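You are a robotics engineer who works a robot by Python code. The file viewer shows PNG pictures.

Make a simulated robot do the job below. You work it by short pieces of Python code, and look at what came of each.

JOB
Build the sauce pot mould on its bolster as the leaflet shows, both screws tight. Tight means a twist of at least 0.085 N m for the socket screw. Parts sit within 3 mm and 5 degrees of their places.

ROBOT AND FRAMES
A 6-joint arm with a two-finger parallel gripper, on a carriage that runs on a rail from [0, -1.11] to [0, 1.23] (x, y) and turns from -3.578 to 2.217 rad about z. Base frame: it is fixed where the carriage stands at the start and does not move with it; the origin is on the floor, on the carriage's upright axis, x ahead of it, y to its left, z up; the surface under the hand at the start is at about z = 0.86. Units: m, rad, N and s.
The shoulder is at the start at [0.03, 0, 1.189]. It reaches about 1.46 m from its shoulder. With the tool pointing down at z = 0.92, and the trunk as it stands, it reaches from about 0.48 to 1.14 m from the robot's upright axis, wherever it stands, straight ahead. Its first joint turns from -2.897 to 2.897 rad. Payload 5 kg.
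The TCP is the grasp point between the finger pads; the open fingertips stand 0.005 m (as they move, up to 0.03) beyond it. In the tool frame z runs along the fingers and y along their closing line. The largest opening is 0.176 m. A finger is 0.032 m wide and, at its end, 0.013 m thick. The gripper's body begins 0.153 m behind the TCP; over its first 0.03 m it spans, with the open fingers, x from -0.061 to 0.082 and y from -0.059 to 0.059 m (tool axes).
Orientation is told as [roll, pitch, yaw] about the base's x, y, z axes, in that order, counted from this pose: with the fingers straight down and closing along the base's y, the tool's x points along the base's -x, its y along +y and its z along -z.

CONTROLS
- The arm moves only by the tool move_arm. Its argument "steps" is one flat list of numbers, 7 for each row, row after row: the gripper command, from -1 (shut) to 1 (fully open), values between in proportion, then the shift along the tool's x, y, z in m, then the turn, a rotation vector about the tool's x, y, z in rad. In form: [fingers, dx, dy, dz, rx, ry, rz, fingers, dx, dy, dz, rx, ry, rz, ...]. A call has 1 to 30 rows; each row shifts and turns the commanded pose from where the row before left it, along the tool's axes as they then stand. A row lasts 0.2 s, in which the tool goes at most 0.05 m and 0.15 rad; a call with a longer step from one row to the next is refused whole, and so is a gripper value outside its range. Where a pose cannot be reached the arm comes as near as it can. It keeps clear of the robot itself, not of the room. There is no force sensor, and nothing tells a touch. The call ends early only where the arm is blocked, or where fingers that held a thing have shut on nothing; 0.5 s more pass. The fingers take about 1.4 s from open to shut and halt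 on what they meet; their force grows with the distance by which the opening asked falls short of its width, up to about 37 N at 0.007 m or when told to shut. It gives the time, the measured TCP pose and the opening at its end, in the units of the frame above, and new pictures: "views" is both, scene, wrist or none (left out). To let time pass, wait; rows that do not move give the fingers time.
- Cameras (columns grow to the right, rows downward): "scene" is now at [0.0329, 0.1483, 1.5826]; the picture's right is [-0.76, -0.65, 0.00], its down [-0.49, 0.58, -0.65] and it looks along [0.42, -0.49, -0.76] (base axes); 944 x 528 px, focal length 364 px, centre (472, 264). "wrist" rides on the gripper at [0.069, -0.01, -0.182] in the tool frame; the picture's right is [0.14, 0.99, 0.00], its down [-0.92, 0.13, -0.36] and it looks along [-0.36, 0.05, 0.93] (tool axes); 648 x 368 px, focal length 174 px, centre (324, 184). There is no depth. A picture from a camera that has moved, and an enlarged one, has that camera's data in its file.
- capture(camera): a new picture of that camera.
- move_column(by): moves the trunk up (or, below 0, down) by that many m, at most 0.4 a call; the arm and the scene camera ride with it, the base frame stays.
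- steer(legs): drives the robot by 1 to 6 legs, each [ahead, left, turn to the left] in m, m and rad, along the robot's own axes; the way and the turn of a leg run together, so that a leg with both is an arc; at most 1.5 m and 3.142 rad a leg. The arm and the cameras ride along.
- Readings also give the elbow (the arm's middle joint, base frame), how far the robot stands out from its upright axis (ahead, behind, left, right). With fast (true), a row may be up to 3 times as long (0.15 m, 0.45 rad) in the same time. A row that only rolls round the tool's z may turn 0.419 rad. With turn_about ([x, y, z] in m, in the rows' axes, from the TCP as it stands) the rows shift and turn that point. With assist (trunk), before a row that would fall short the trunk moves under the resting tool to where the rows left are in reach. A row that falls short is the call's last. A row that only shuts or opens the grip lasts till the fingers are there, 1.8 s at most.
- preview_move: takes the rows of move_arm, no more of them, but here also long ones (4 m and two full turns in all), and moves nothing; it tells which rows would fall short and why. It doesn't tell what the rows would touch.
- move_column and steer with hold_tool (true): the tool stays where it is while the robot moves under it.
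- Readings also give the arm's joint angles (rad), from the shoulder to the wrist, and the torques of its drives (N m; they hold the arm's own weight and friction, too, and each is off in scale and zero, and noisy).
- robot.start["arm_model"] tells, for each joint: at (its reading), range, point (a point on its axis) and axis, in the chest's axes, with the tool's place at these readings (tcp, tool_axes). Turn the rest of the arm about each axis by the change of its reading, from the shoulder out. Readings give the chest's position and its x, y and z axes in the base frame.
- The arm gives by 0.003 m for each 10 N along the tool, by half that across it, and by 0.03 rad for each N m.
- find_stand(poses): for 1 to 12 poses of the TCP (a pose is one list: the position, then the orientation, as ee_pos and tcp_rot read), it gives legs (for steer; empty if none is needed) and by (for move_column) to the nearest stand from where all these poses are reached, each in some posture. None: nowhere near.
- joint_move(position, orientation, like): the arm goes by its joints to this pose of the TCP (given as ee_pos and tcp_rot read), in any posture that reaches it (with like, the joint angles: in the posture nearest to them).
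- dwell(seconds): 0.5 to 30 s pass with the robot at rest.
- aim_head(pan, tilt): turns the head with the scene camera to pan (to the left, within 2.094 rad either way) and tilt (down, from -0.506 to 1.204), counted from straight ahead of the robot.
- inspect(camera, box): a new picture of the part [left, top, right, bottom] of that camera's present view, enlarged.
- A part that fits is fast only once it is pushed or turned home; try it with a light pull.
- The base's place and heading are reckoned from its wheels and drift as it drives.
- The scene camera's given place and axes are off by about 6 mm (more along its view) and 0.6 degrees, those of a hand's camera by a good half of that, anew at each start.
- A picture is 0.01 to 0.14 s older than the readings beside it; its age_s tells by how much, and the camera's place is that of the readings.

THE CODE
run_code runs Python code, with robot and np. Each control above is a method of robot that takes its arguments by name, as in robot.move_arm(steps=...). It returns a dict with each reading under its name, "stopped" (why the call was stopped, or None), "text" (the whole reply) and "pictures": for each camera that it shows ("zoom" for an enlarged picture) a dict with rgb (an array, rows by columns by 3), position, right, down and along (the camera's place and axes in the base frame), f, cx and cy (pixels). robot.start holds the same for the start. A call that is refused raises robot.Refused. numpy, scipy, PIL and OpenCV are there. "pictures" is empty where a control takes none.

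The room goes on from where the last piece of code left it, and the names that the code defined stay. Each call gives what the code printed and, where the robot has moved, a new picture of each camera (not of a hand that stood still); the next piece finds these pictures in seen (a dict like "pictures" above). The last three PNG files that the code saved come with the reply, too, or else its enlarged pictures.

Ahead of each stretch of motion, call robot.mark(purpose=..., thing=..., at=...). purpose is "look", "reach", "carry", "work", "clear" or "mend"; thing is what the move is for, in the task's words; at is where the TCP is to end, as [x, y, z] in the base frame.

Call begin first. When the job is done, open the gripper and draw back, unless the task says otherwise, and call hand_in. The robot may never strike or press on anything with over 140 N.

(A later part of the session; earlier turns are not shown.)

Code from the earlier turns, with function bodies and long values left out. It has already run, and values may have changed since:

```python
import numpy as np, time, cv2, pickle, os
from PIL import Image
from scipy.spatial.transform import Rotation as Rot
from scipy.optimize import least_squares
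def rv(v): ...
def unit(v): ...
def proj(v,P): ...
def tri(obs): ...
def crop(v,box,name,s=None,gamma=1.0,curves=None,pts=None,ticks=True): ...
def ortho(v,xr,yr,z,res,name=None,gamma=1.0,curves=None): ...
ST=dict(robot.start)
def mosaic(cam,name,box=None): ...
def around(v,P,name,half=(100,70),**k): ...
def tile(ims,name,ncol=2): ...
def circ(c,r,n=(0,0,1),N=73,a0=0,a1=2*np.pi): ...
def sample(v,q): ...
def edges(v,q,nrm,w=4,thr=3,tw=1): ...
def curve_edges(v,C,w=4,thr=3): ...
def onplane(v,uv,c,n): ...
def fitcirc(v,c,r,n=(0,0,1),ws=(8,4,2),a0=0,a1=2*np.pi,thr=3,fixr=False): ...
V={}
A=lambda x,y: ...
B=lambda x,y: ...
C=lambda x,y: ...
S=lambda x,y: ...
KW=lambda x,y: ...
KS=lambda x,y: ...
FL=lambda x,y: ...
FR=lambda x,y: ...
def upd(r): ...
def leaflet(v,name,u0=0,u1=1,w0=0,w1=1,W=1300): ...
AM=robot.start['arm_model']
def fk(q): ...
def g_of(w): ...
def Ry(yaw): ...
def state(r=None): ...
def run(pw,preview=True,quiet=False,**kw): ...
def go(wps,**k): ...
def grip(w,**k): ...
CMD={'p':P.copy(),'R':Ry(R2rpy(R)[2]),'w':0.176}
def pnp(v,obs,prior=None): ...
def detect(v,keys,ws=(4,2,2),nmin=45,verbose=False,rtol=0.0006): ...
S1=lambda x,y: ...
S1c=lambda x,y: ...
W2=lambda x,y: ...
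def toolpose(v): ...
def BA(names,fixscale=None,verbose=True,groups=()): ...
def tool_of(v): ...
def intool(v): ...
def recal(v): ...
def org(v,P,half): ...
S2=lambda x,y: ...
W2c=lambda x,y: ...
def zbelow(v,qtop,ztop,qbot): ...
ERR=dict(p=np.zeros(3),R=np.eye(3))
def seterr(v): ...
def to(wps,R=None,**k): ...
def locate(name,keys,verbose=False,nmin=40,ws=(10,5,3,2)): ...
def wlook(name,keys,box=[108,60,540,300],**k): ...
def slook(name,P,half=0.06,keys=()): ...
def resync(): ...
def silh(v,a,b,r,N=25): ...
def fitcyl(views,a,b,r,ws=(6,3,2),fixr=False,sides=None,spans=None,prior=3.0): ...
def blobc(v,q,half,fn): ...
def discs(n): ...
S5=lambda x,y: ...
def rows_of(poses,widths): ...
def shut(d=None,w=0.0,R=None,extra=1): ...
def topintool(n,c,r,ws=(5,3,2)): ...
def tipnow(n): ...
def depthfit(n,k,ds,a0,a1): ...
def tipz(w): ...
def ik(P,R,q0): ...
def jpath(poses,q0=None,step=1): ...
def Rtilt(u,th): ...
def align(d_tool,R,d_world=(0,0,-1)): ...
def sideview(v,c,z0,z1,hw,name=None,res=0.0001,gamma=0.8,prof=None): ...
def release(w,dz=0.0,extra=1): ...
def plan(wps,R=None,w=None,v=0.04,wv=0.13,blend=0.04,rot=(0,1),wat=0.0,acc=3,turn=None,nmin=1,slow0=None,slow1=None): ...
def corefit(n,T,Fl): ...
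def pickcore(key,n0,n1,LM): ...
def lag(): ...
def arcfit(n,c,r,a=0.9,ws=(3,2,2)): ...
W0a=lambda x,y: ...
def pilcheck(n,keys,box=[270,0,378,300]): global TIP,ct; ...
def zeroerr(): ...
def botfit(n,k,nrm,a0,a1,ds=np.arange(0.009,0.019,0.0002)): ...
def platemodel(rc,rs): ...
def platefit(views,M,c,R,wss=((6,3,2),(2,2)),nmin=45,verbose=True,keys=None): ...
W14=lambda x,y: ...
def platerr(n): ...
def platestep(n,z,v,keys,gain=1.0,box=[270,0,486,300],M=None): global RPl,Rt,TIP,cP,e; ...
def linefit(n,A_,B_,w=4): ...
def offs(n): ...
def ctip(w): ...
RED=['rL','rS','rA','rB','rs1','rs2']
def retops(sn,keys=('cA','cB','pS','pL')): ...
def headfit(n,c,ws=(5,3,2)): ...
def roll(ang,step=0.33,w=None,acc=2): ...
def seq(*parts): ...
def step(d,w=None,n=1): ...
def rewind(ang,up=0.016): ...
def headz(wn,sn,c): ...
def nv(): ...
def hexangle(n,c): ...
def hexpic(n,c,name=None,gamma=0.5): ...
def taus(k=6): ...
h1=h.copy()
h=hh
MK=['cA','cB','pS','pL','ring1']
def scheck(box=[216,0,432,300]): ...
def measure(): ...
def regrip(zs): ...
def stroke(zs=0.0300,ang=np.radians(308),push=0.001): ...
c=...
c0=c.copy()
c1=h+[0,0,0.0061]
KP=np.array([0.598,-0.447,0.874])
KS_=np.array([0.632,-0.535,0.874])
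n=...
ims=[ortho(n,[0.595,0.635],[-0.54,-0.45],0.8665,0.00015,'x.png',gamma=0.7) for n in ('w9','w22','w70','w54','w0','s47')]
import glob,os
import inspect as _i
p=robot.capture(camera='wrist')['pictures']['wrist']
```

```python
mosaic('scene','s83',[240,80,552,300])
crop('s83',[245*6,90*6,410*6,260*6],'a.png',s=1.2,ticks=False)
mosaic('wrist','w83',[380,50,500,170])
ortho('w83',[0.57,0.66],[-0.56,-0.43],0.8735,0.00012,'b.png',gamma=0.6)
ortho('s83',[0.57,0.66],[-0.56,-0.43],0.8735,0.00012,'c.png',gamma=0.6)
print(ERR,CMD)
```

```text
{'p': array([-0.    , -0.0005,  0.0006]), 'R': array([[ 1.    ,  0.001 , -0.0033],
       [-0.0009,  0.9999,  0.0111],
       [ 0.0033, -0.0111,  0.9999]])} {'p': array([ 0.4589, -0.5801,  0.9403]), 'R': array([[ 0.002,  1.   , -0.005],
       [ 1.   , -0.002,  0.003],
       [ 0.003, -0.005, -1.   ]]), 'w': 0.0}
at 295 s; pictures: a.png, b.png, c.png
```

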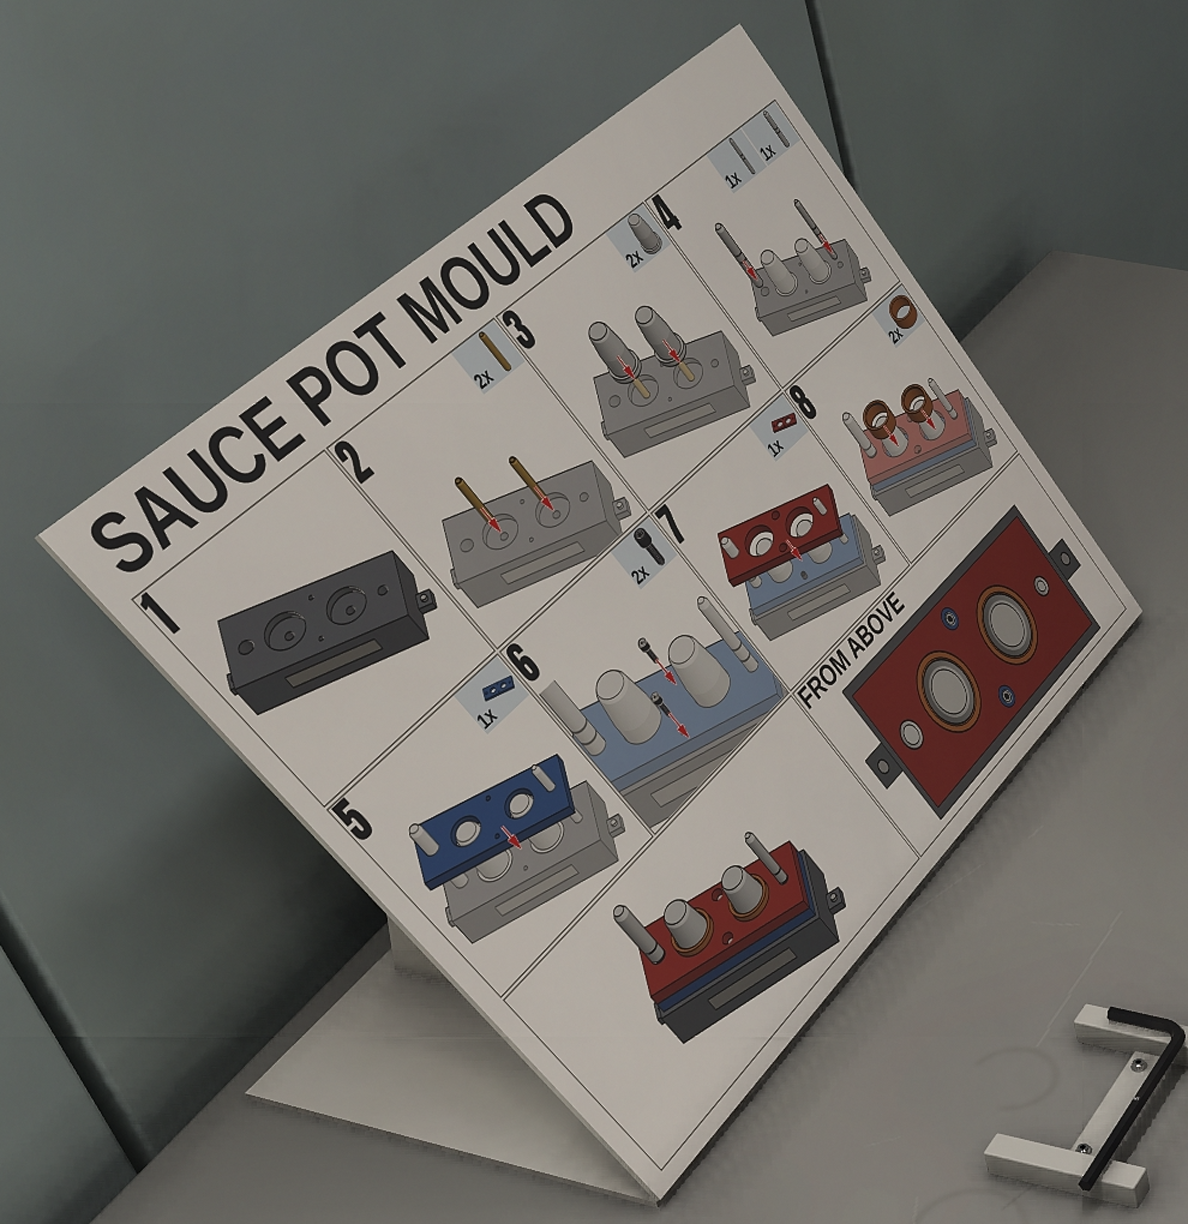

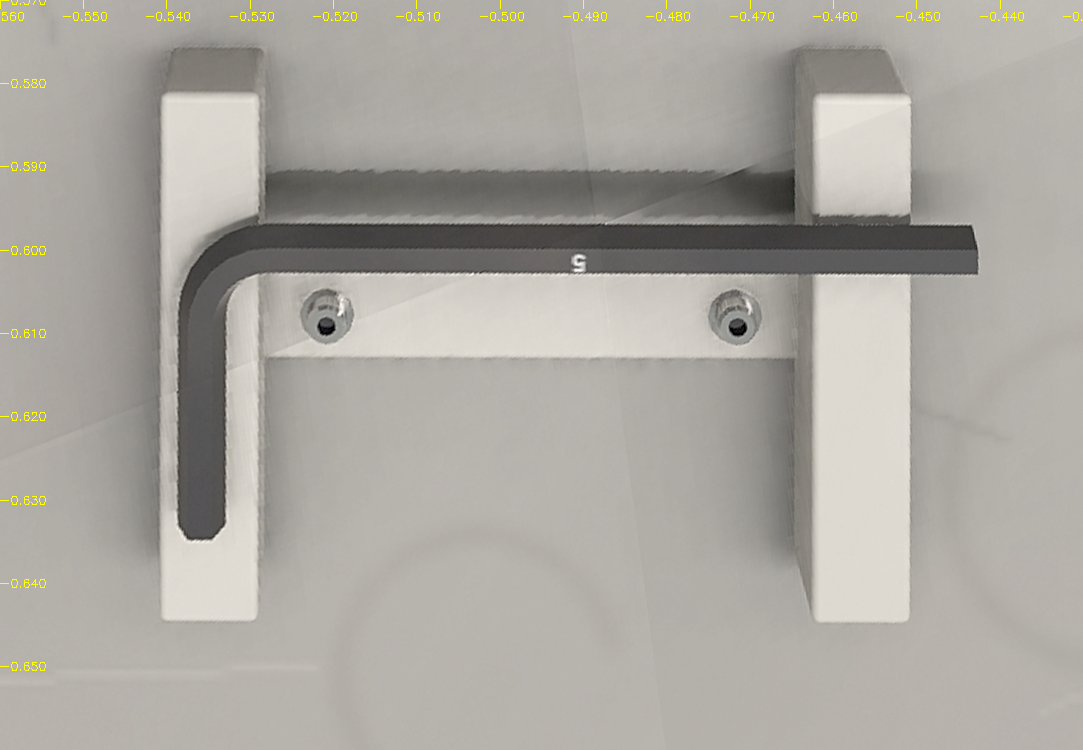

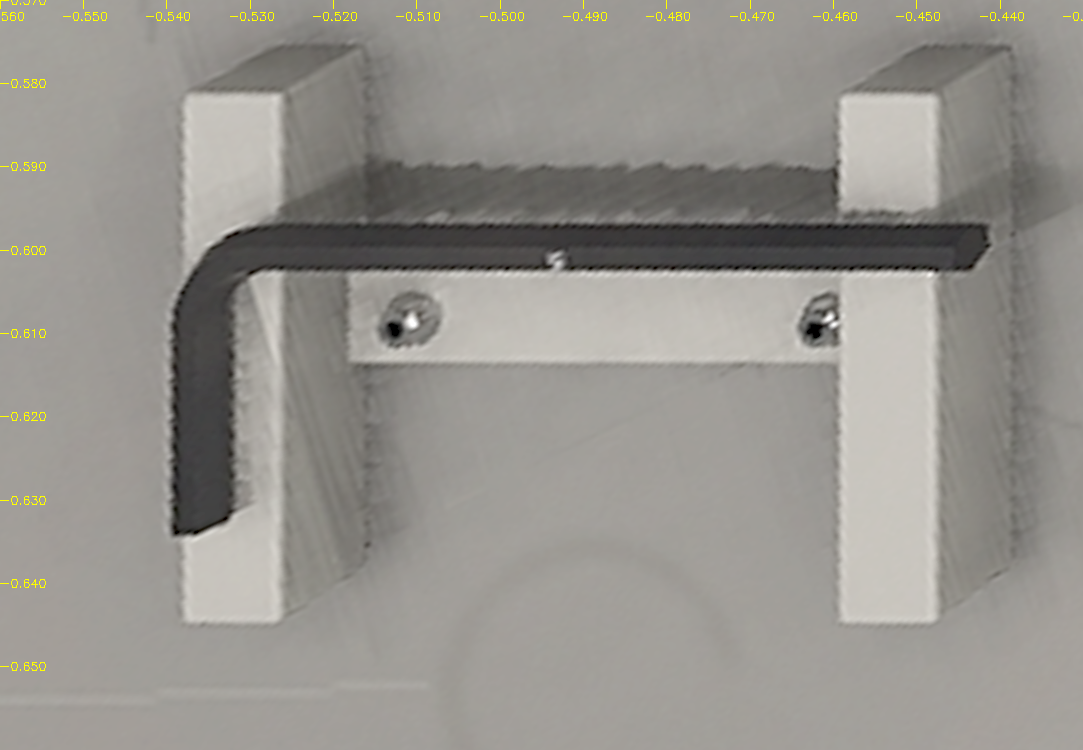

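```python
h2=h.copy(); print(h1,h2)
RK=Rtilt(np.array([0,-1.,0]),np.pi/4); print(RK)
wK=0.016
corner=np.array([0.599,-0.5125,0.8648])
PK=corner-RK@np.array([-0.016,0,ctip(wK)]); print(PK,ctip(wK),ctip(0.005))
ERR0=dict(p=np.array([0.001,-0.0003,-0.0005]),R=rv(np.array([-0.003,-0.005,0.003])))
hov=PK-RK[:,2]*0.02+[0,0,0.012]
pw=plan([CMD['p']+[0,0,0.045],hov-RK[:,2]*0.04+[-0.02,0,0.02],hov],R=RK,v=0.025,rot=(0.15,0.9),slow0=(0.006,0.006),blend=0.03)
Q=jpath(pw[0],step=2)
print(robot.preview_move(steps=[float(x) for r in rows_of(*pw) for x in r])['text'])
print(AM['range'])
dK=np.array([1,0,1.])/2**.5; tipK=np.array([-0.0096,0,ctip(0.005)-0.0064])+0.0695*dK
qk=ik(PK,RK,Q[-1]); print(qk)
for hh in (h1,h2):
  for az in (140,160,180,200,220,240,260,280):
    u=np.array([np.cos(np.radians(az)),np.sin(np.radians(az)),0]); R=Rtilt(-u,-np.pi/4); P=hh+[0,0,0.003]-R@tipK
    # path from the pick
    dr=Rot.from_matrix(R@RK.T).as_rotvec()
    q=qk.copy(); m5=[]
    for t in np.linspace(0,1,30):
        q=ik(PK*(1-t)+P*t+[0,0,0.1*np.sin(np.pi*t)],rv(dr*t)@RK,q); m5.append(q.copy())
    m5=np.array(m5)
    print(az,np.round(R@dK,2),np.round(-R[:2,2],2),'turn',round(np.linalg.norm(dr),2),np.round(q,2),'range',np.round(m5.min(0)[4:],2),np.round(m5.max(0)[4:],2))
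```

```text
[ 0.3907 -0.5804  0.9113] [ 0.4587 -0.5804  0.9113]
[[ 0.      1.     -0.    ]
 [ 0.7071  0.      0.7071]
 [ 0.7071 -0.     -0.7071]]
[ 0.599  -0.5216  0.8965] 0.02882194854911969 0.027548018527677156
[ 0.459 -0.58   0.943] [-0.03  0.76  0.    1.74 -0.    0.64  0.6 ]
[ 0.459 -0.58   0.96 ] [-0.03  0.74  0.    1.73 -0.    0.67  0.6 ]
[ 0.489 -0.576  0.982] [-0.04  0.78  0.    1.6   0.09  0.88  0.54]
[ 0.531 -0.57   0.977] [-0.03  0.91  0.    1.36  0.22  1.2   0.48]
[ 0.571 -0.563  0.968] [-0.03  1.06  0.    1.1   0.32  1.51  0.48]
[ 0.593 -0.544  0.937] [-0.03  1.18  0.    0.97  0.41  1.68  0.49]
[ 0.599 -0.536  0.923] [-0.04  1.19  0.    0.98  0.41  1.65  0.49]
every row is in reach
[[-2.86234, 2.86234], [-1.46608, 2.05949], [0.0, 0.0], [0.03491, 2.56563], [-2.86234, 2.86234], [-2.00713, 2.00713], [-3.00197, 3.00197]]
[-0.0481  1.1987  0.      1.0277  0.4155  1.6001  0.4695]
140 [-0.  0. -1.] [-0.54  0.45] turn 1.75 [ 0.22  0.63  0.    2.37  2.53  0.67 -3.03] range [ 0.26  0.21 -3.03] [2.53 1.6  0.47]
160 [-0.  0. -1.] [-0.66  0.24] turn 1.91 [ 0.33  0.66  0.    2.24  1.91  0.68 -2.82] range [ 0.3   0.43 -2.82] [1.91 1.6  0.47]
180 [-0.  0. -1.] [-0.71  0.  ] turn 2.09 [ 0.38  0.72  0.    2.05  1.37  0.79 -2.61] range [ 0.33  0.66 -2.61] [1.37 1.6  0.47]
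200 [-0. -0. -1.] [-0.66 -0.24] turn 2.31 [ 0.38  0.79  0.    1.84  0.99  0.98 -2.52] range [ 0.35  0.89 -2.52] [0.99 1.6  0.47]
220 [ 0. -0. -1.] [-0.54 -0.45] turn 2.53 [ 0.35  0.87  0.    1.62  0.73  1.2  -2.53] range [ 0.36  1.13 -2.53] [0.73 1.6  0.47]
240 [-0. -0. -1.] [-0.35 -0.61] turn 2.77 [ 0.29  0.95  0.    1.41  0.54  1.42 -2.61] range [ 0.37  1.37 -2.61] [0.54 1.6  0.47]
260 [-0. -0. -1.] [-0.12 -0.7 ] turn 3.02 [ 0.21  1.03  0.    1.22  0.36  1.61 -2.74] range [ 0.36  1.6  -2.74] [0.42 1.62 0.47]
280 [ 0. -0. -1.] [ 0.12 -0.7 ] turn 3.02 [0.13 1.08 0.   1.09 0.18 1.74 3.35] range [0.18 1.6  0.47] [0.42 1.74 3.35]
140 [-0.  0. -1.] [-0.54  0.45] turn 1.75 [ 0.1   0.64  0.    2.32  2.63  0.62 -3.02] range [ 0.26  0.18 -3.02] [2.63 1.6  0.47]
160 [-0.  0. -1.] [-0.66  0.24] turn 1.91 [ 0.22  0.67  0.    2.2   1.99  0.64 -2.79] range [ 0.31  0.41 -2.79] [1.99 1.6  0.47]
180 [-0.  0. -1.] [-0.71  0.  ] turn 2.09 [ 0.29  0.73  0.    2.02  1.43  0.76 -2.57] range [ 0.33  0.64 -2.57] [1.43 1.6  0.47]
200 [-0. -0. -1.] [-0.66 -0.24] turn 2.31 [ 0.3   0.8   0.    1.8   1.04  0.96 -2.47] range [ 0.35  0.88 -2.47] [1.04 1.6  0.47]
220 [ 0. -0. -1.] [-0.54 -0.45] turn 2.53 [ 0.27  0.89  0.    1.57  0.77  1.19 -2.47] range [ 0.37  1.13 -2.47] [0.77 1.6  0.47]
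240 [-0. -0. -1.] [-0.35 -0.61] turn 2.77 [ 0.22  0.98  0.    1.34  0.57  1.43 -2.54] range [ 0.38  1.38 -2.54] [0.57 1.6  0.47]
260 [-0. -0. -1.] [-0.12 -0.7 ] turn 3.02 [ 0.15  1.06  0.    1.13  0.4   1.64 -2.68] range [ 0.39  1.6  -2.68] [0.42 1.64 0.47]
280 [ 0. -0. -1.] [ 0.12 -0.7 ] turn 3.02 [0.07 1.13 0.   0.96 0.23 1.8  3.42] range [0.23 1.6  0.47] [0.42 1.8  3.42]
at 295 s; pictures: scene, wrist
```

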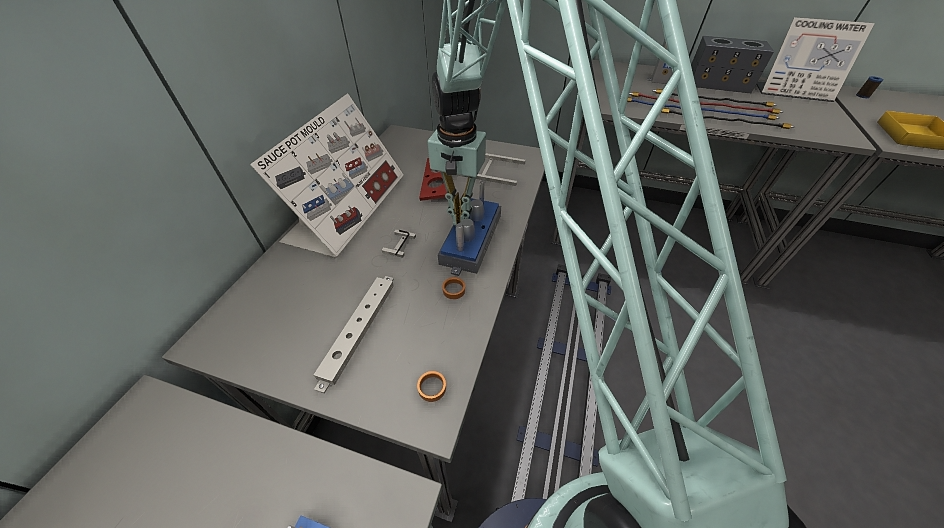

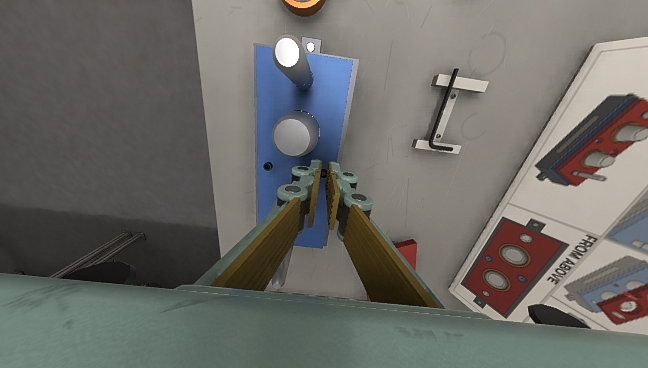

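```python
wK=0.014
PK=corner-RK@np.array([-0.016,0,ctip(wK)]); hov=PK-RK[:,2]*0.008+[0,0,0.016]
robot.mark(purpose='clear',thing='socket screw',at=[float(x) for x in CMD['p']+[0,0,0.001]])
release(wK,dz=0.001,extra=2)
ERR.update(p=ERR0['p'].copy(),R=ERR0['R'].copy())
print(ST['width'])
if ST['width']>0.012:
    robot.mark(purpose='reach',thing='hex key',at=[float(x) for x in PK])
    go([CMD['p']+[0,0,0.045],hov-RK[:,2]*0.03+[-0.015,0,0.03]-ERR['p'],hov-ERR['p']],R=ERR['R'].T@RK,v=0.03,rot=(0.15,0.9),slow0=(0.006,0.006),blend=0.03)
    n=nv(); mosaic('wrist','w%d'%n,[108,60,432,300]); 
    slook('s%d'%n,[0.61,-0.5,0.88],0.06)
    crop('w%d'%n,[108*6,60*6,432*6,300*6],'a.png')
    around('s%d'%n,[0.61,-0.5,0.88],'b.png',half=(250,180))
```

```text
t 295.8 cmd [ 0.4589 -0.5801  0.9413] [-0.005   0.003  -1.5728] | ee-cmd mm [ 0.6  1.5 -0.6] fk-cmd [-0.1  0.1 -0. ] mrad [-3.3 -3.9  3.7] w 0.0135 stop None
   q [-0.031, 0.764, 0.0, 1.744, -0.002, 0.634, 0.59] tau [-3.85, -92.27, 0.37, -22.75, -0.41, 0.07, -1.09] trunk [-0.156, 0.194]
0.0135
t 298.7 cmd [ 0.598  -0.5268  0.9185] [-0.0071  0.7884 -1.5788] | ee-cmd mm [1.4 0.3 1.1] fk-cmd [ 1.2 -0.5 -0.7] mrad [-0.7 -4.9 -1.1] w 0.0135 stop None
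   q [-0.044, 1.185, 0.0, 1.011, 0.417, 1.63, 0.482] tau [-4.61, -115.83, 1.0, -25.54, 1.02, 1.77, -1.0] trunk [-0.156, 0.194]
at 299 s; pictures: scene, wrist, a.png, b.png
```

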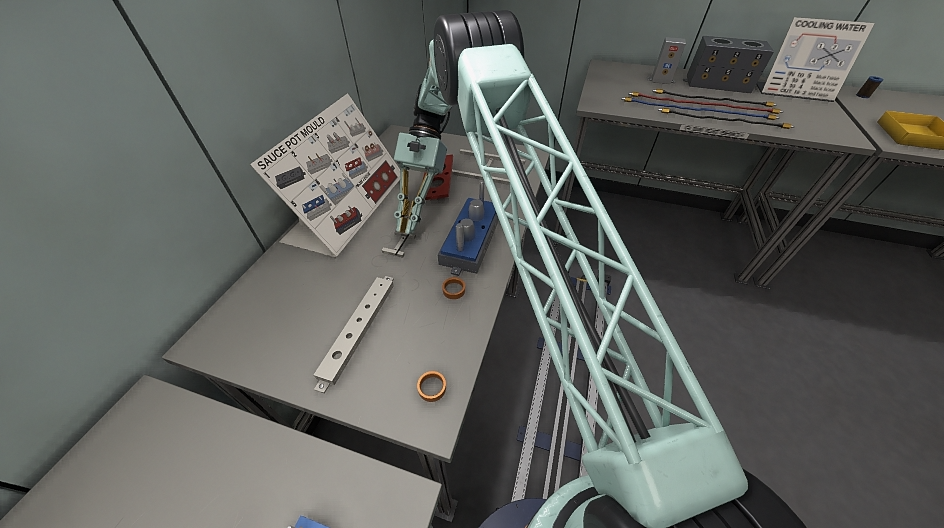

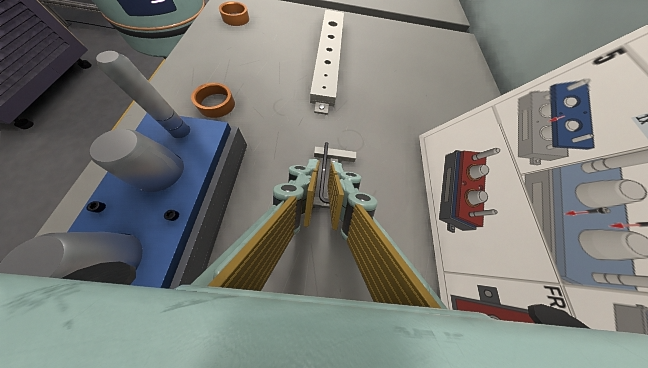

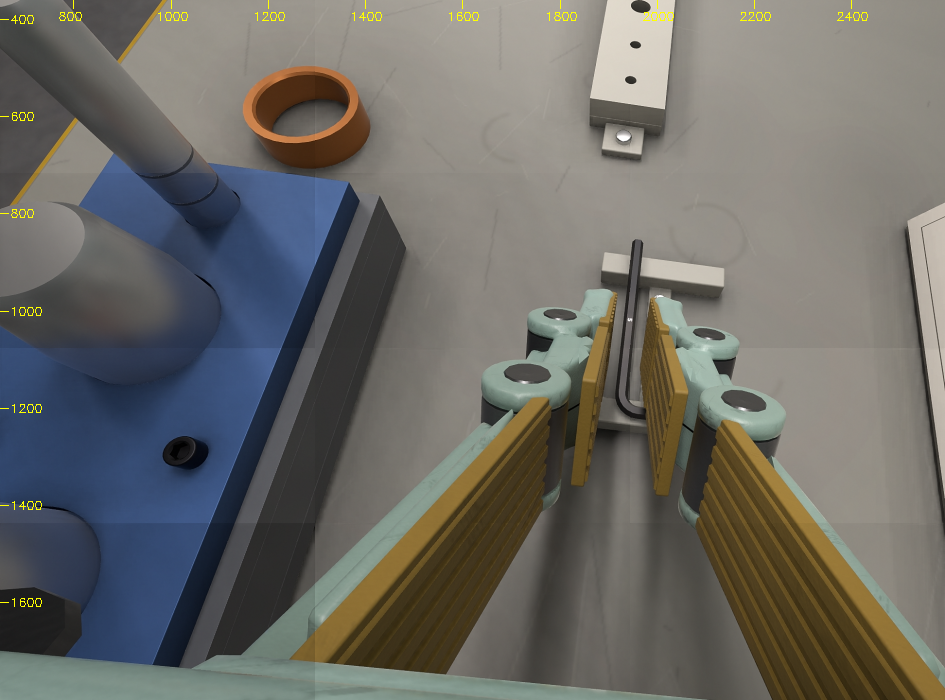

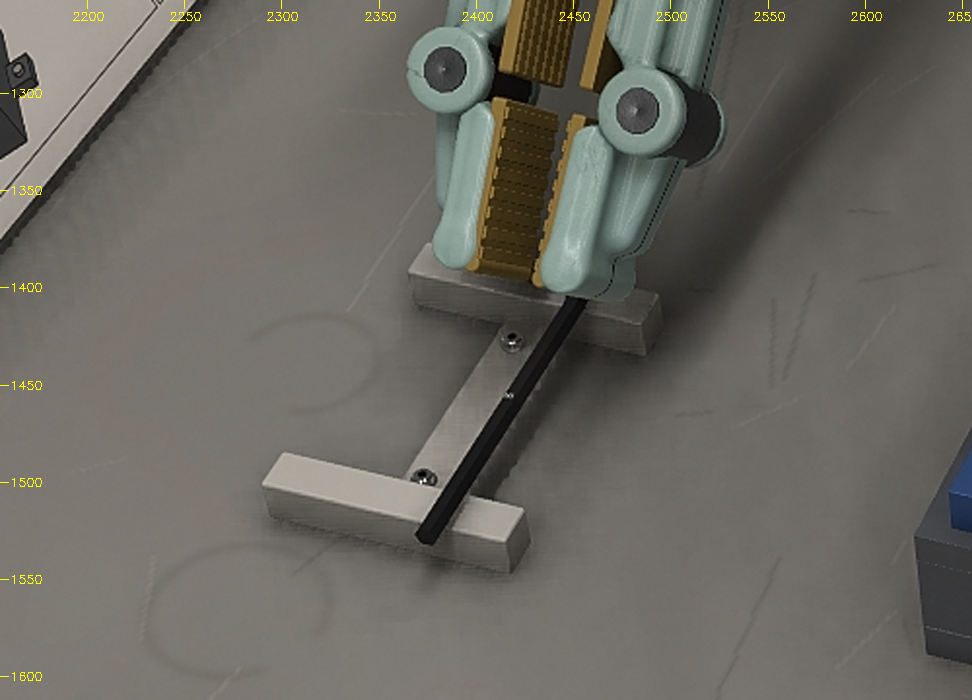

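```python
wlook('w84',['cB','pL','ring1','ring2','rh1','rh2','rt1','rt2'],box=[0,0,432,300],verbose=True)
mosaic('scene','s84',[330,170,520,410]); locate('s84',['cA','cB','pL','ring1','ring2','rh1','rh2','rt1','rt2'])
locate('w83',MK)
def hexlines(a,b,up,af=0.005):
    a=np.array(a,float); b=np.array(b,float); u=unit(b-a); e1=unit(np.array(up,float)-u*(np.array(up,float)@u)); e2=np.cross(u,e1); r=af/3**.5
    pts=[r*(np.cos(t)*e1+np.sin(t)*e2) for t in np.radians(30+60*np.arange(7))]
    return [np.array([a+p,b+p]) for p in pts[:6]]+[np.array([b+p for p in pts])]
ims=[]
for v,hf in (('w84',(60,100)),('s84',(70,100)),('w83',(110,250))):
    ims.append(around(v,[0.599,-0.488,0.8735],None,half=hf,gamma=0.55,s=900/(2*hf[1])))
tile(ims,'a.png',3)
for v in ('w84','s84','w83'):
    q,sz=None,None
    q0=proj(v,[0.599,-0.4904,0.876]); x0,y0=int(q0[0])-5,int(q0[1])-7
    im=V[v]['img'][y0:y0+14,x0:x0+10].astype(float).mean(2); print(v,q0,x0,y0); print(im.round().astype(int))
```

```text
cB [0.08 0.02 0.  ] d 31.94 0.13 67 True
   pL [-0.06 -0.    0.  ] d 13.98 0.14 73 True
   ring1 [ 0.   -0.01  0.  ] d 57.84 0.18 72 True
   ring2 [0.03 0.09 0.  ] d 57.83 0.17 69 True
   rh1 [-0.01 -0.03  0.  ] d 6.75 0.1 73 True
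   rh2 [-0.01 -0.04  0.  ] d 6.77 0.1 73 True
   rt1 [-0.   -0.03  0.  ] d 12.9 0.11 73 True
   rt2 [ 0.05 -0.02  0.  ] d 12.88 0.12 73 True
w84 landmarks {'cB': 0.73, 'pL': 0.55, 'ring1': 0.06, 'ring2': 0.08, 'rh1': 0.08, 'rh2': 0.1, 'rt1': 0.07, 'rt2': 0.12} [-0.5  -0.48 -0.35  0.04 -0.12  0.17]
seen tool [ 598.8  -527.37  918.38] [-0.0003  0.7882 -1.5745] | seen-cmd [ 0.8  -0.59 -0.13] [-0.3 -4.8 -0.5] | seen-read [-0.49 -0.47 -0.35] [ 0.  -0.1  0.2]
s84 landmarks {'cA': 0.08, 'cB': 0.04, 'pL': 0.1, 'ring1': 0.04, 'ring2': 0.04, 'rh1': 0.02, 'rh2': 0.06, 'rt1': 0.07, 'rt2': 0.06} [ 0.02 -0.09 -0.02 -0.03 -0.02 -0.05]
w83 landmarks {'cB': 0.32, 'pS': 0.15, 'pL': 0.11} [ 0.63  0.16 -0.26 -0.1   1.61  1.83]
w84 [1941.3459 1018.8874] 1936 1011
[[ 32  32 123 110 108 108 108 107 104 105]
 [ 33  58 121 108 105 107 108 106 105 105]
 [ 29  56 119 104  98 117  97 102 101 101]
 [ 31  78 113  96 168 230 101 130 102  92]
 [ 32  97 107 123 255 255 115 255 255 255]
 [ 32 112 103 170 255 255  96 255 252 255]
 [ 33 110 103 235 255 195  82 247 242 249]
 [ 30 111 103 219 255 255 244 255 255 175]
 [ 34 130 104 155 255 255 255 255 255 127]
 [ 32 128 108  97 173 252 255 242 158  85]
 [ 60 125 113 106 101 100  99 108 102  97]
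 [ 60 125 114 112 111 109 106 108 110 108]
 [ 59 122 115 112 113 111 113 112 111 110]
 [104 119 113 113 113 112 112 112 109 110]]
s84 [2418.2572 1456.7388] 2413 1449
[[104 103 105 103 105  21  25  31  32  32]
 [106 106 104 114  61  22  30  31  31  32]
 [108 108 107 107  20  26  32  32  31  32]
 [110 116 128  22  22  30  32  30  33  30]
 [116 121  64   7  23  22  26  30  30  20]
 [117 112 134  34 106  87  40  29  24  22]
 [133 107 105 207  69 168  33  25  22  22]
 [ 70  55  76  76  71  89  23  20  21  23]
 [ 16  18  20  18  41  24  20  22  21  22]
 [ 19  28  30  28  29  28  19  22  23  21]
 [ 24  28  28  30  30  23  21  21  21  19]
 [ 28  29  29  30  24  21  21  21  21  16]
 [ 28  28  29  27  20  21  20  21  19  15]
 [ 28  27  31  20  19  20  21  20  15  28]]
w83 [2651.7721  669.1914] 2646 662
[[ 29  31  30  29  37  59  55  56  55  56]
 [ 30  29  30  27  54  56  55  52  54  54]
 [ 31  31  29  28  61  55  52  48  60  57]
 [ 31  31  28  36  59  51  51  96 126  54]
 [ 30  29  28  55  55  44  90 171 177  49]
 [ 32  28  37  60  50  56 183 208 103  48]
 [ 33  29  36  57  44 105 248 157  48  92]
 [ 32  29  58  55  50 183 251  83  25  96]
 [ 31  37  61  52  60 185 206 116 102 144]
 [ 30  51  58  53  79 170 214 180 206 252]
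 [ 28  56  58  53  56 112 157 159 169 160]
 [ 38  61  57  55  62  98 126 133 119  73]
 [ 56  59  57  57  54  49  48  65  68  48]
 [ 63  59  57  56  58  56  54  54  53  53]]
at 299 s; pictures: a.png
```

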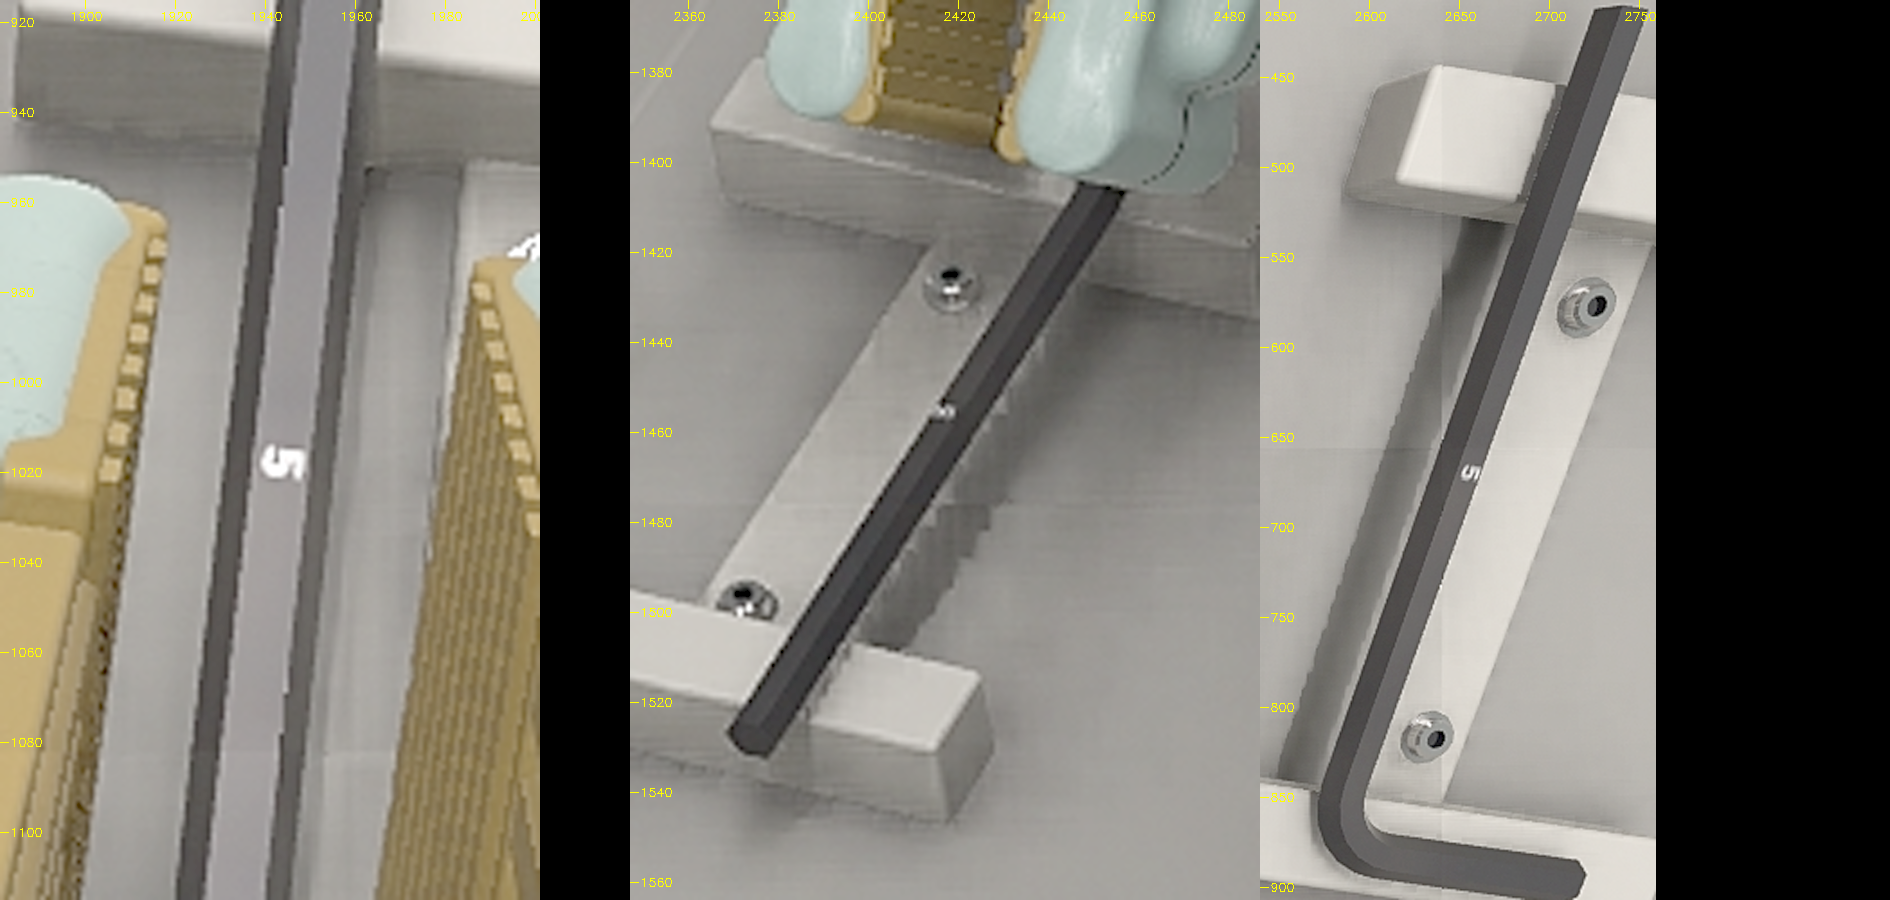

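```python
P5,r5=tri([('w84',(1943.0,1017.8)),('s84',(2417.3,1455.5)),('w83',(2655.3,669.5))]); print(P5,r5)
print('bolt socket',tri([('s84',(2418.6,1425.0)),('w83',(2636.5,817.5))]), tri([('s84',(2373,1496.0)),('w83',(2725.5,577))]))
AF=0.005; KL=0.0925; KS=0.033; KB=0.008
def keyrings(T,Rk,af=AF):
    """Rk columns: s (short arm), d (to the tip), n=s x d ; returns hex rings along the key"""
    r=af/3**.5; a=np.radians(60*np.arange(6)); s,d,nn=Rk.T; out=[]
    def ring(c,e): return c+r*(np.cos(a)[:,None]*e+np.sin(a)[:,None]*nn)
    out.append(ring(T,s))
    for t in np.linspace(0,np.pi/2,7):
        e=s*np.cos(t)+d*np.sin(t); c=T-d*(KL-KB)+s*KB-KB*e; out.append(ring(c,e))
    out.append(ring(T-d*KL+s*KS,d)); return np.array(out)
def keycurves(T,Rk):
    K=keyrings(T,Rk); return [K[:,i] for i in range(6)]+[K[0][[0,1,2,3,4,5,0]],K[-1][[0,1,2,3,4,5,0]]]
def keysil(v,T,Rk,span=(0.004,0.05),end=True,short=None):
    """outline segments as (ring index, corner, ring index, corner, t0, t1)"""
    K=keyrings(T,Rk); q=proj(v,K); segs=[]
    u=unit(q[1].mean(0)-q[0].mean(0)); w_=np.array([-u[1],u[0]]); o=(q[0]-q[0].mean(0))@w_; lo,hi=int(o.argmin()),int(o.argmax()); L=KL-KB
    for sp in ([span] if np.ndim(span)==1 else span):
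        segs+=[(0,i,1,i,sp[0]/L,sp[1]/L,20) for i in (lo,hi)]
    if end:
        for i in range(6):
            j=(i+1)%6; e=q[0,j]-q[0,i]; nr=np.array([e[1],-e[0]]); nr*=np.sign(nr@(q[0,i]-q[0].mean(0)))
            if unit(nr)@u<-0.5: segs.append((0,i,0,j,0.3,0.7,3))
    if short:
        u=unit(q[-1].mean(0)-q[-2].mean(0)); w_=np.array([-u[1],u[0]]); o=(q[-1]-q[-1].mean(0))@w_
        segs+=[(-2,i,-1,i,short[0],short[1],10) for i in (int(o.argmin()),int(o.argmax()))]
    return segs
def keyfit(specs,T,Rk,ws=(5,3,2),prior=(3,60,20),pts=(),verbose=True):
    """specs: list of (view,dict); prior: mm, tilt mrad, roll mrad"""
    T0,R0_=T.copy(),Rk.copy(); x=np.zeros(6)
    un=lambda x:(T0+R0_@x[:3]*1e-3,R0_@rv(x[3:]*1e-3))
    pr=np.r_[np.ones(3)*prior[0],prior[1],prior[2],prior[1]] if len(prior)==3 else np.array(prior,float)
    for w in ws:
        T,Rk=un(x); K=keyrings(T,Rk); data=[]
        for v,kw in specs:
            for sg in keysil(v,T,Rk,**kw):
                a,b=K[sg[0],sg[1]],K[sg[2],sg[3]]; e,ok=curve_edges(v,a+np.linspace(sg[4],sg[5],sg[6])[:,None]*(b-a),w,3)
                if ok.any(): data.append((v,sg,e[ok]))
        def res(x):
            T,Rk=un(x); K=keyrings(T,Rk); out=[x/pr]
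            for v,sg,e in data:
                a,b=proj(v,np.array([K[sg[0],sg[1]],K[sg[2],sg[3]]])); u=unit(b-a); out.append((e-a)@np.array([-u[1],u[0]])/0.35)
            for v,m,q in pts: out.append((proj(v,T+Rk@m)-q)/0.2)
            return np.concatenate(out)
        s=least_squares(res,x,loss='soft_l1'); x=s.x
    T,Rk=un(x)
    if verbose: print('key tip',np.round(T*1e3,2),'d',np.round(Rk[:,1],4),'s',np.round(Rk[:,0],3),'med px',round(float(np.median(abs(s.fun[6:])))*0.35,2),len(s.fun),'x',np.round(x,2))
    return T,Rk
KT0,KR0=keyfit([('w84',dict(span=(0.004,0.078))),('s84',dict(span=(0.004,0.075))),('w83',dict(span=(0.004,0.08),short=(0.1,0.9)))],np.array([0.5993,-0.443,0.8738]),np.eye(3))
M5=KR0.T@(P5-KT0); print('5 in key frame',M5*1e3)
ims=[]
for v,hf in (('w84',(100,230)),('s84',(70,100)),('w83',(110,270))):
    ims.append(around(v,[0.599,-0.49,0.8735],None,half=hf,gamma=0.55,s=1000/(2*hf[1]),curves=keycurves(KT0,KR0)))
tile(ims,'a.png',3)
```

```text
[ 0.5994 -0.4904  0.8767] [2.9905551906011865e-05, 3.623798923787851e-05, 7.0515014501485096e-06]
bolt socket (array([ 0.6145, -0.5206,  0.8651]), [5.2345076731193517e-05, 5.234507673108199e-05]) (array([ 0.6143, -0.4697,  0.8651]), [5.066125499585239e-05, 5.0661254995616075e-05])
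key tip [ 599.46 -442.89  873.91] d [-0.001   1.      0.0017] s [ 1.     0.001 -0.013] med px 0.16 167 x [ 0.16  0.11  0.11  1.71 12.68  1.04]
5 in key frame [ -0.1874 -47.5235   2.8473]
at 299 s; pictures: none, as the robot has not moved
```

View a.png

```text
The path a.png is not an absolute path, it should start with `/`. Maybe you meant /a.png?
```

```python
print(os.getcwd()); tile(ims,'b.png',3)
```

```text
/workdir/runs/start0
at 299 s; pictures: none, as the robot has not moved
```

```python
im=Image.open('b.png'); print(im.size); im.resize((im.size[0]*3//4,im.size[1]*3//4),Image.LANCZOS).save('a.png')
```

```text
(2100, 1000)
at 299 s; pictures: a.png
```

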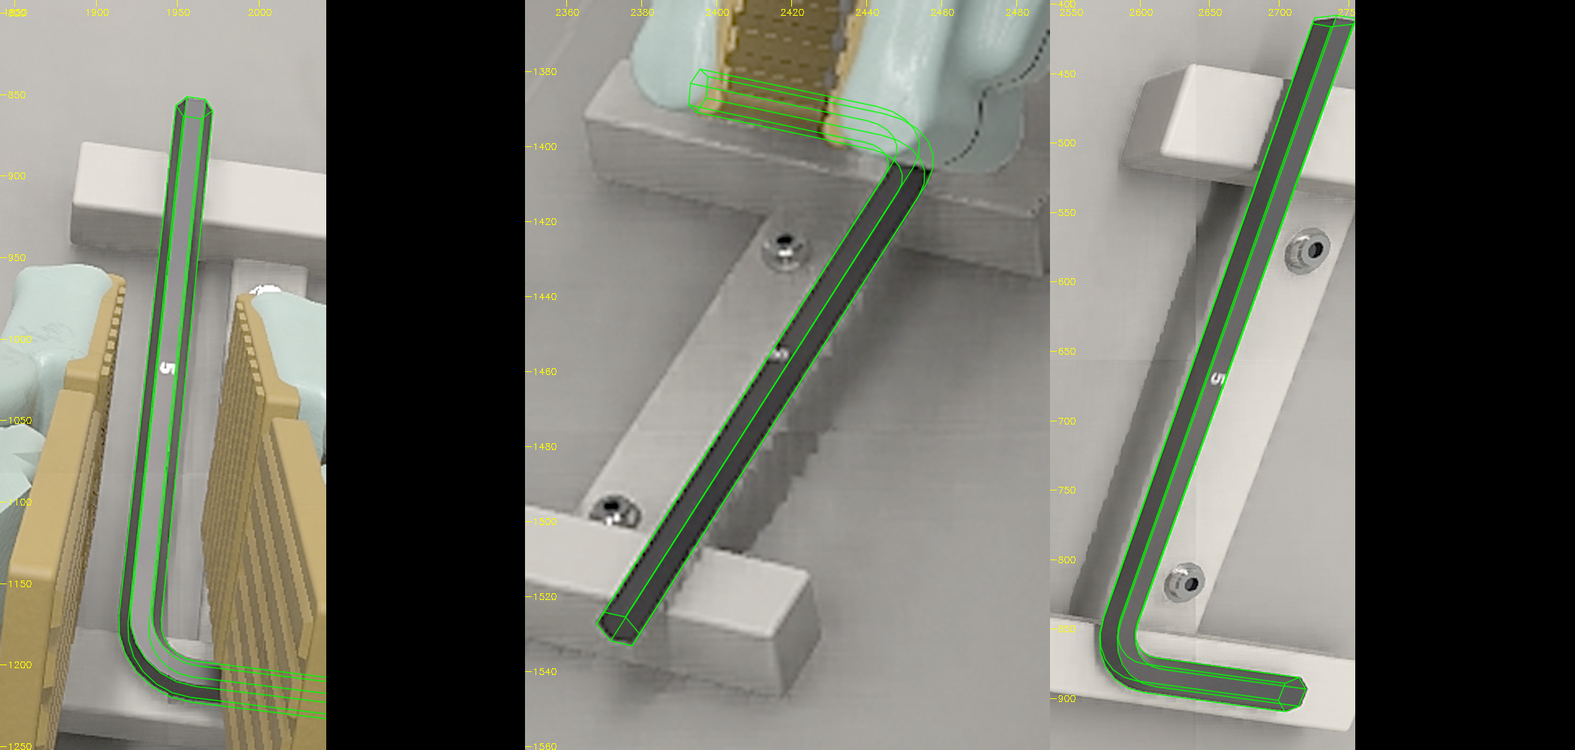

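```python
KK=['cB','pL','ring1','ring2','rh1','rh2','rt1','rt2']
corner=np.array([0.5995,-0.513,0.8643]); PK=corner-RK@np.array([-0.016,0,ctip(0.0135)])
robot.mark(purpose='reach',thing='hex key',at=[float(x) for x in PK])
to([PK],v=0.007,acc=2)
n=nv(); wlook('w%d'%n,KK,box=[0,0,432,300])
Pt,Rt=tool_of('w%d'%n); print('corner',(Pt+Rt@np.array([-0.016,0,ctip(0.0135)]))*1e3)
print('key in tool',Rt.T@(KT0-Pt)*1e3,Rt.T@(KT0-0.07*KR0[:,1]-Pt)*1e3)
slook('s%d'%n,[0.61,-0.5,0.88],0.06)
tile([around('w%d'%n,[0.599,-0.5,0.8735],None,half=(200,250),gamma=0.6,s=1.6,curves=keycurves(KT0,KR0)),around('s%d'%n,[0.599,-0.5,0.8735],None,half=(100,100),gamma=0.6,s=4)],'a.png')
```

```text
t 300.1 cmd [ 0.5987 -0.5213  0.8959] [-0.0071  0.7884 -1.5788] | ee-cmd mm [ 0.9 -0.  -0.6] fk-cmd [ 1.  -1.  -1.2] mrad [-0.  -5.9 -0.7] w 0.0135 stop None
   q [-0.047, 1.203, 0.0, 1.023, 0.419, 1.602, 0.471] tau [-4.21, -116.45, 1.04, -25.17, 0.77, 1.8, -0.9] trunk [-0.156, 0.194]
w85 landmarks {'cB': 0.91, 'pL': 0.69, 'ring1': 0.03, 'rh1': 0.14, 'rh2': 0.07, 'rt1': 0.1, 'rt2': 0.18} [ 0.39 -0.7   0.94 -0.46  0.07 -0.32]
seen tool [ 600.04 -522.57  895.9 ] [ 0.0017  0.7878 -1.5744] | seen-cmd [ 1.34 -1.27 -0.04] [-0.6 -6.2 -1.8] | seen-read [ 0.4  -0.78  0.9 ] [-0.5  0.1 -0.3]
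corner [ 600.1241 -513.6064  864.4125]
key in tool [40.6147 -0.9933 71.9851] [-8.8475 -0.5859 22.454 ]
at 300 s; pictures: scene, wrist, a.png
```

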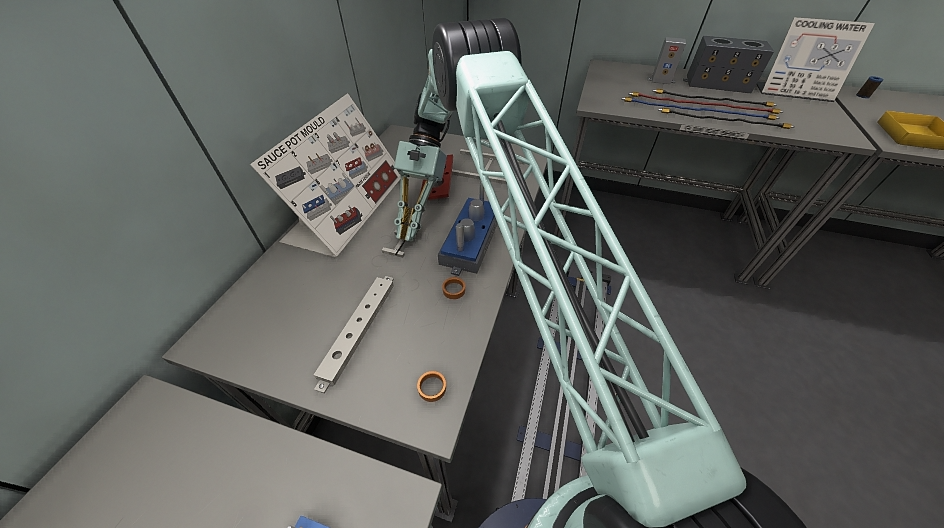

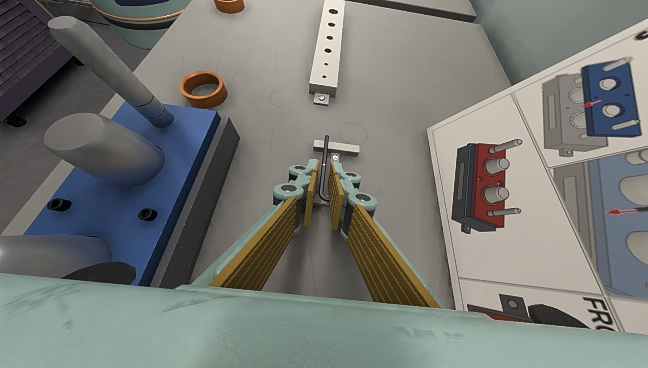

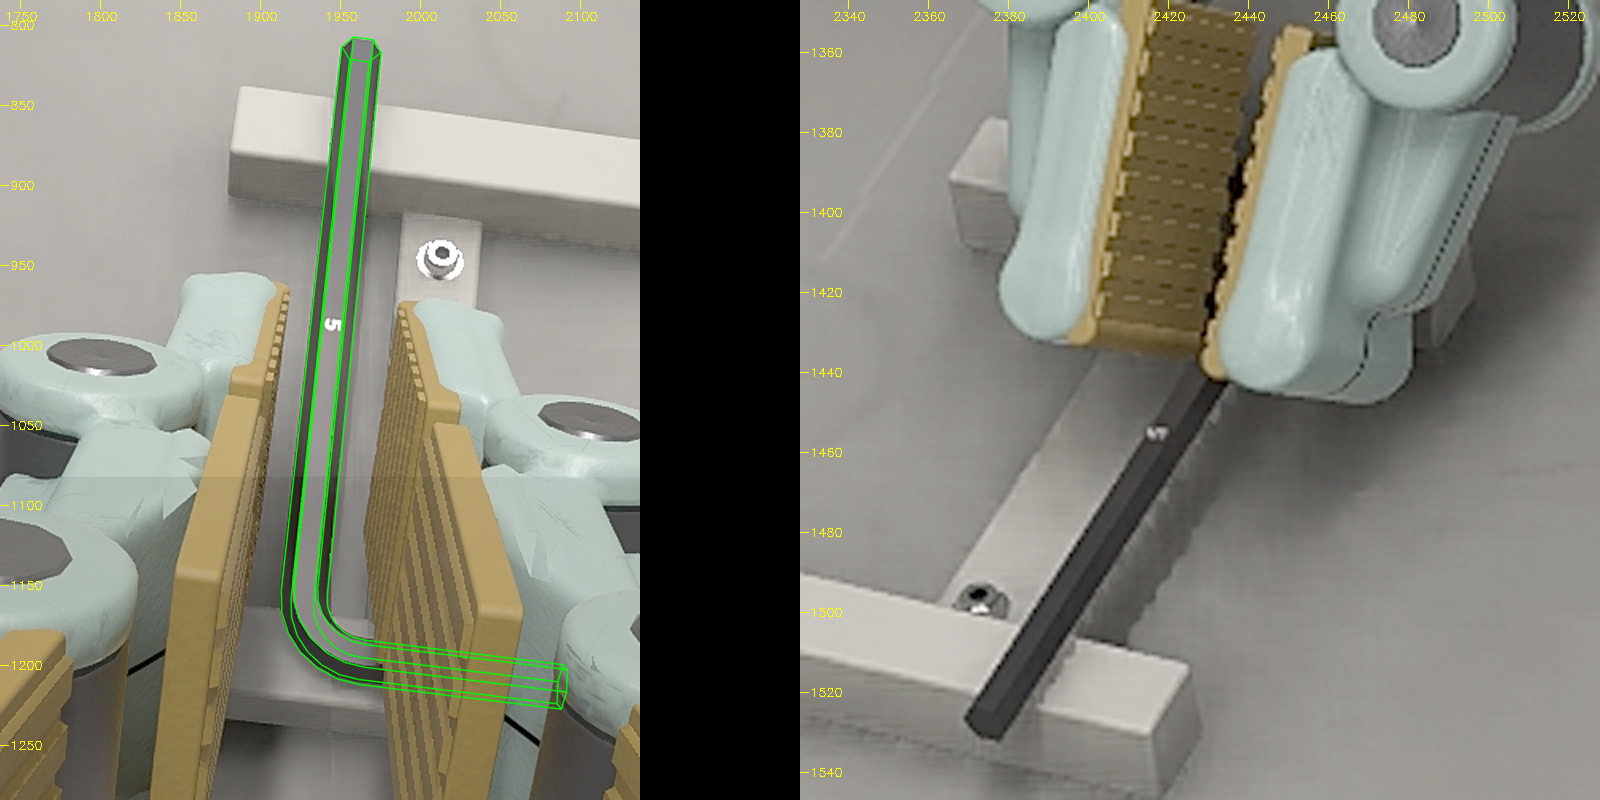

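```python
shut(extra=2)
PKc=dict(CMD)
n=nv(); wlook('w%d'%n,KK,box=[0,0,432,300]); slook('s%d'%n,[0.61,-0.5,0.88],0.06)
wn,sn='w%d'%n,'s%d'%n
T,Rk=keyfit([(wn,dict(span=(0.004,0.055))),(sn,dict(span=(0.004,0.05)))],KT0+[0.0005,0,0],KR0)
Pt,Rt=tool_of(wn); print('key in tool',Rt.T@(T-Pt)*1e3,Rt.T@Rk)
tile([around(wn,[0.599,-0.5,0.8735],None,half=(200,250),gamma=0.6,s=1.6,curves=keycurves(T,Rk)),around(sn,[0.599,-0.5,0.8735],None,half=(100,100),gamma=0.6,s=4)],'a.png')
```

```text
t 301.3 cmd [ 0.5987 -0.5213  0.8959] [-0.0071  0.7884 -1.5788] | ee-cmd mm [ 0.9 -0.  -0.5] fk-cmd [ 1.1 -1.1 -0.4] mrad [-1.8 -6.5 -1.3] w 0.0058 stop None
   q [-0.047, 1.201, 0.0, 1.025, 0.419, 1.6, 0.471] tau [-4.4, -115.5, 0.85, -25.05, 1.03, 1.84, -0.98] trunk [-0.156, 0.194]
w86 landmarks {'cB': 0.86, 'pL': 0.7, 'ring1': 0.04, 'rh1': 0.14, 'rh2': 0.07, 'rt1': 0.08, 'rt2': 0.17} [ 0.31 -0.57  0.75 -0.01  0.26 -0.02]
seen tool [ 599.95 -522.41  896.21] [ 0.002   0.787  -1.5743] | seen-cmd [ 1.25 -1.11  0.26] [-1.4 -6.4 -2. ] | seen-read [ 0.27 -0.57  0.74] [-0.   0.3 -0. ]
key tip [ 599.94 -443.27  873.99] d [ 0.0046  1.     -0.0057] s [ 1.    -0.005  0.007] med px 0.08 98 x [ -0.02  -0.38   0.08  -7.41 -19.82  -5.66]
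key in tool [40.1363 -0.4337 71.7305] [[ 0.0043  0.7019  0.7123]
 [ 1.     -0.0003 -0.0057]
 [-0.0038  0.7123 -0.7019]]
at 301 s; pictures: scene, wrist, a.png
```

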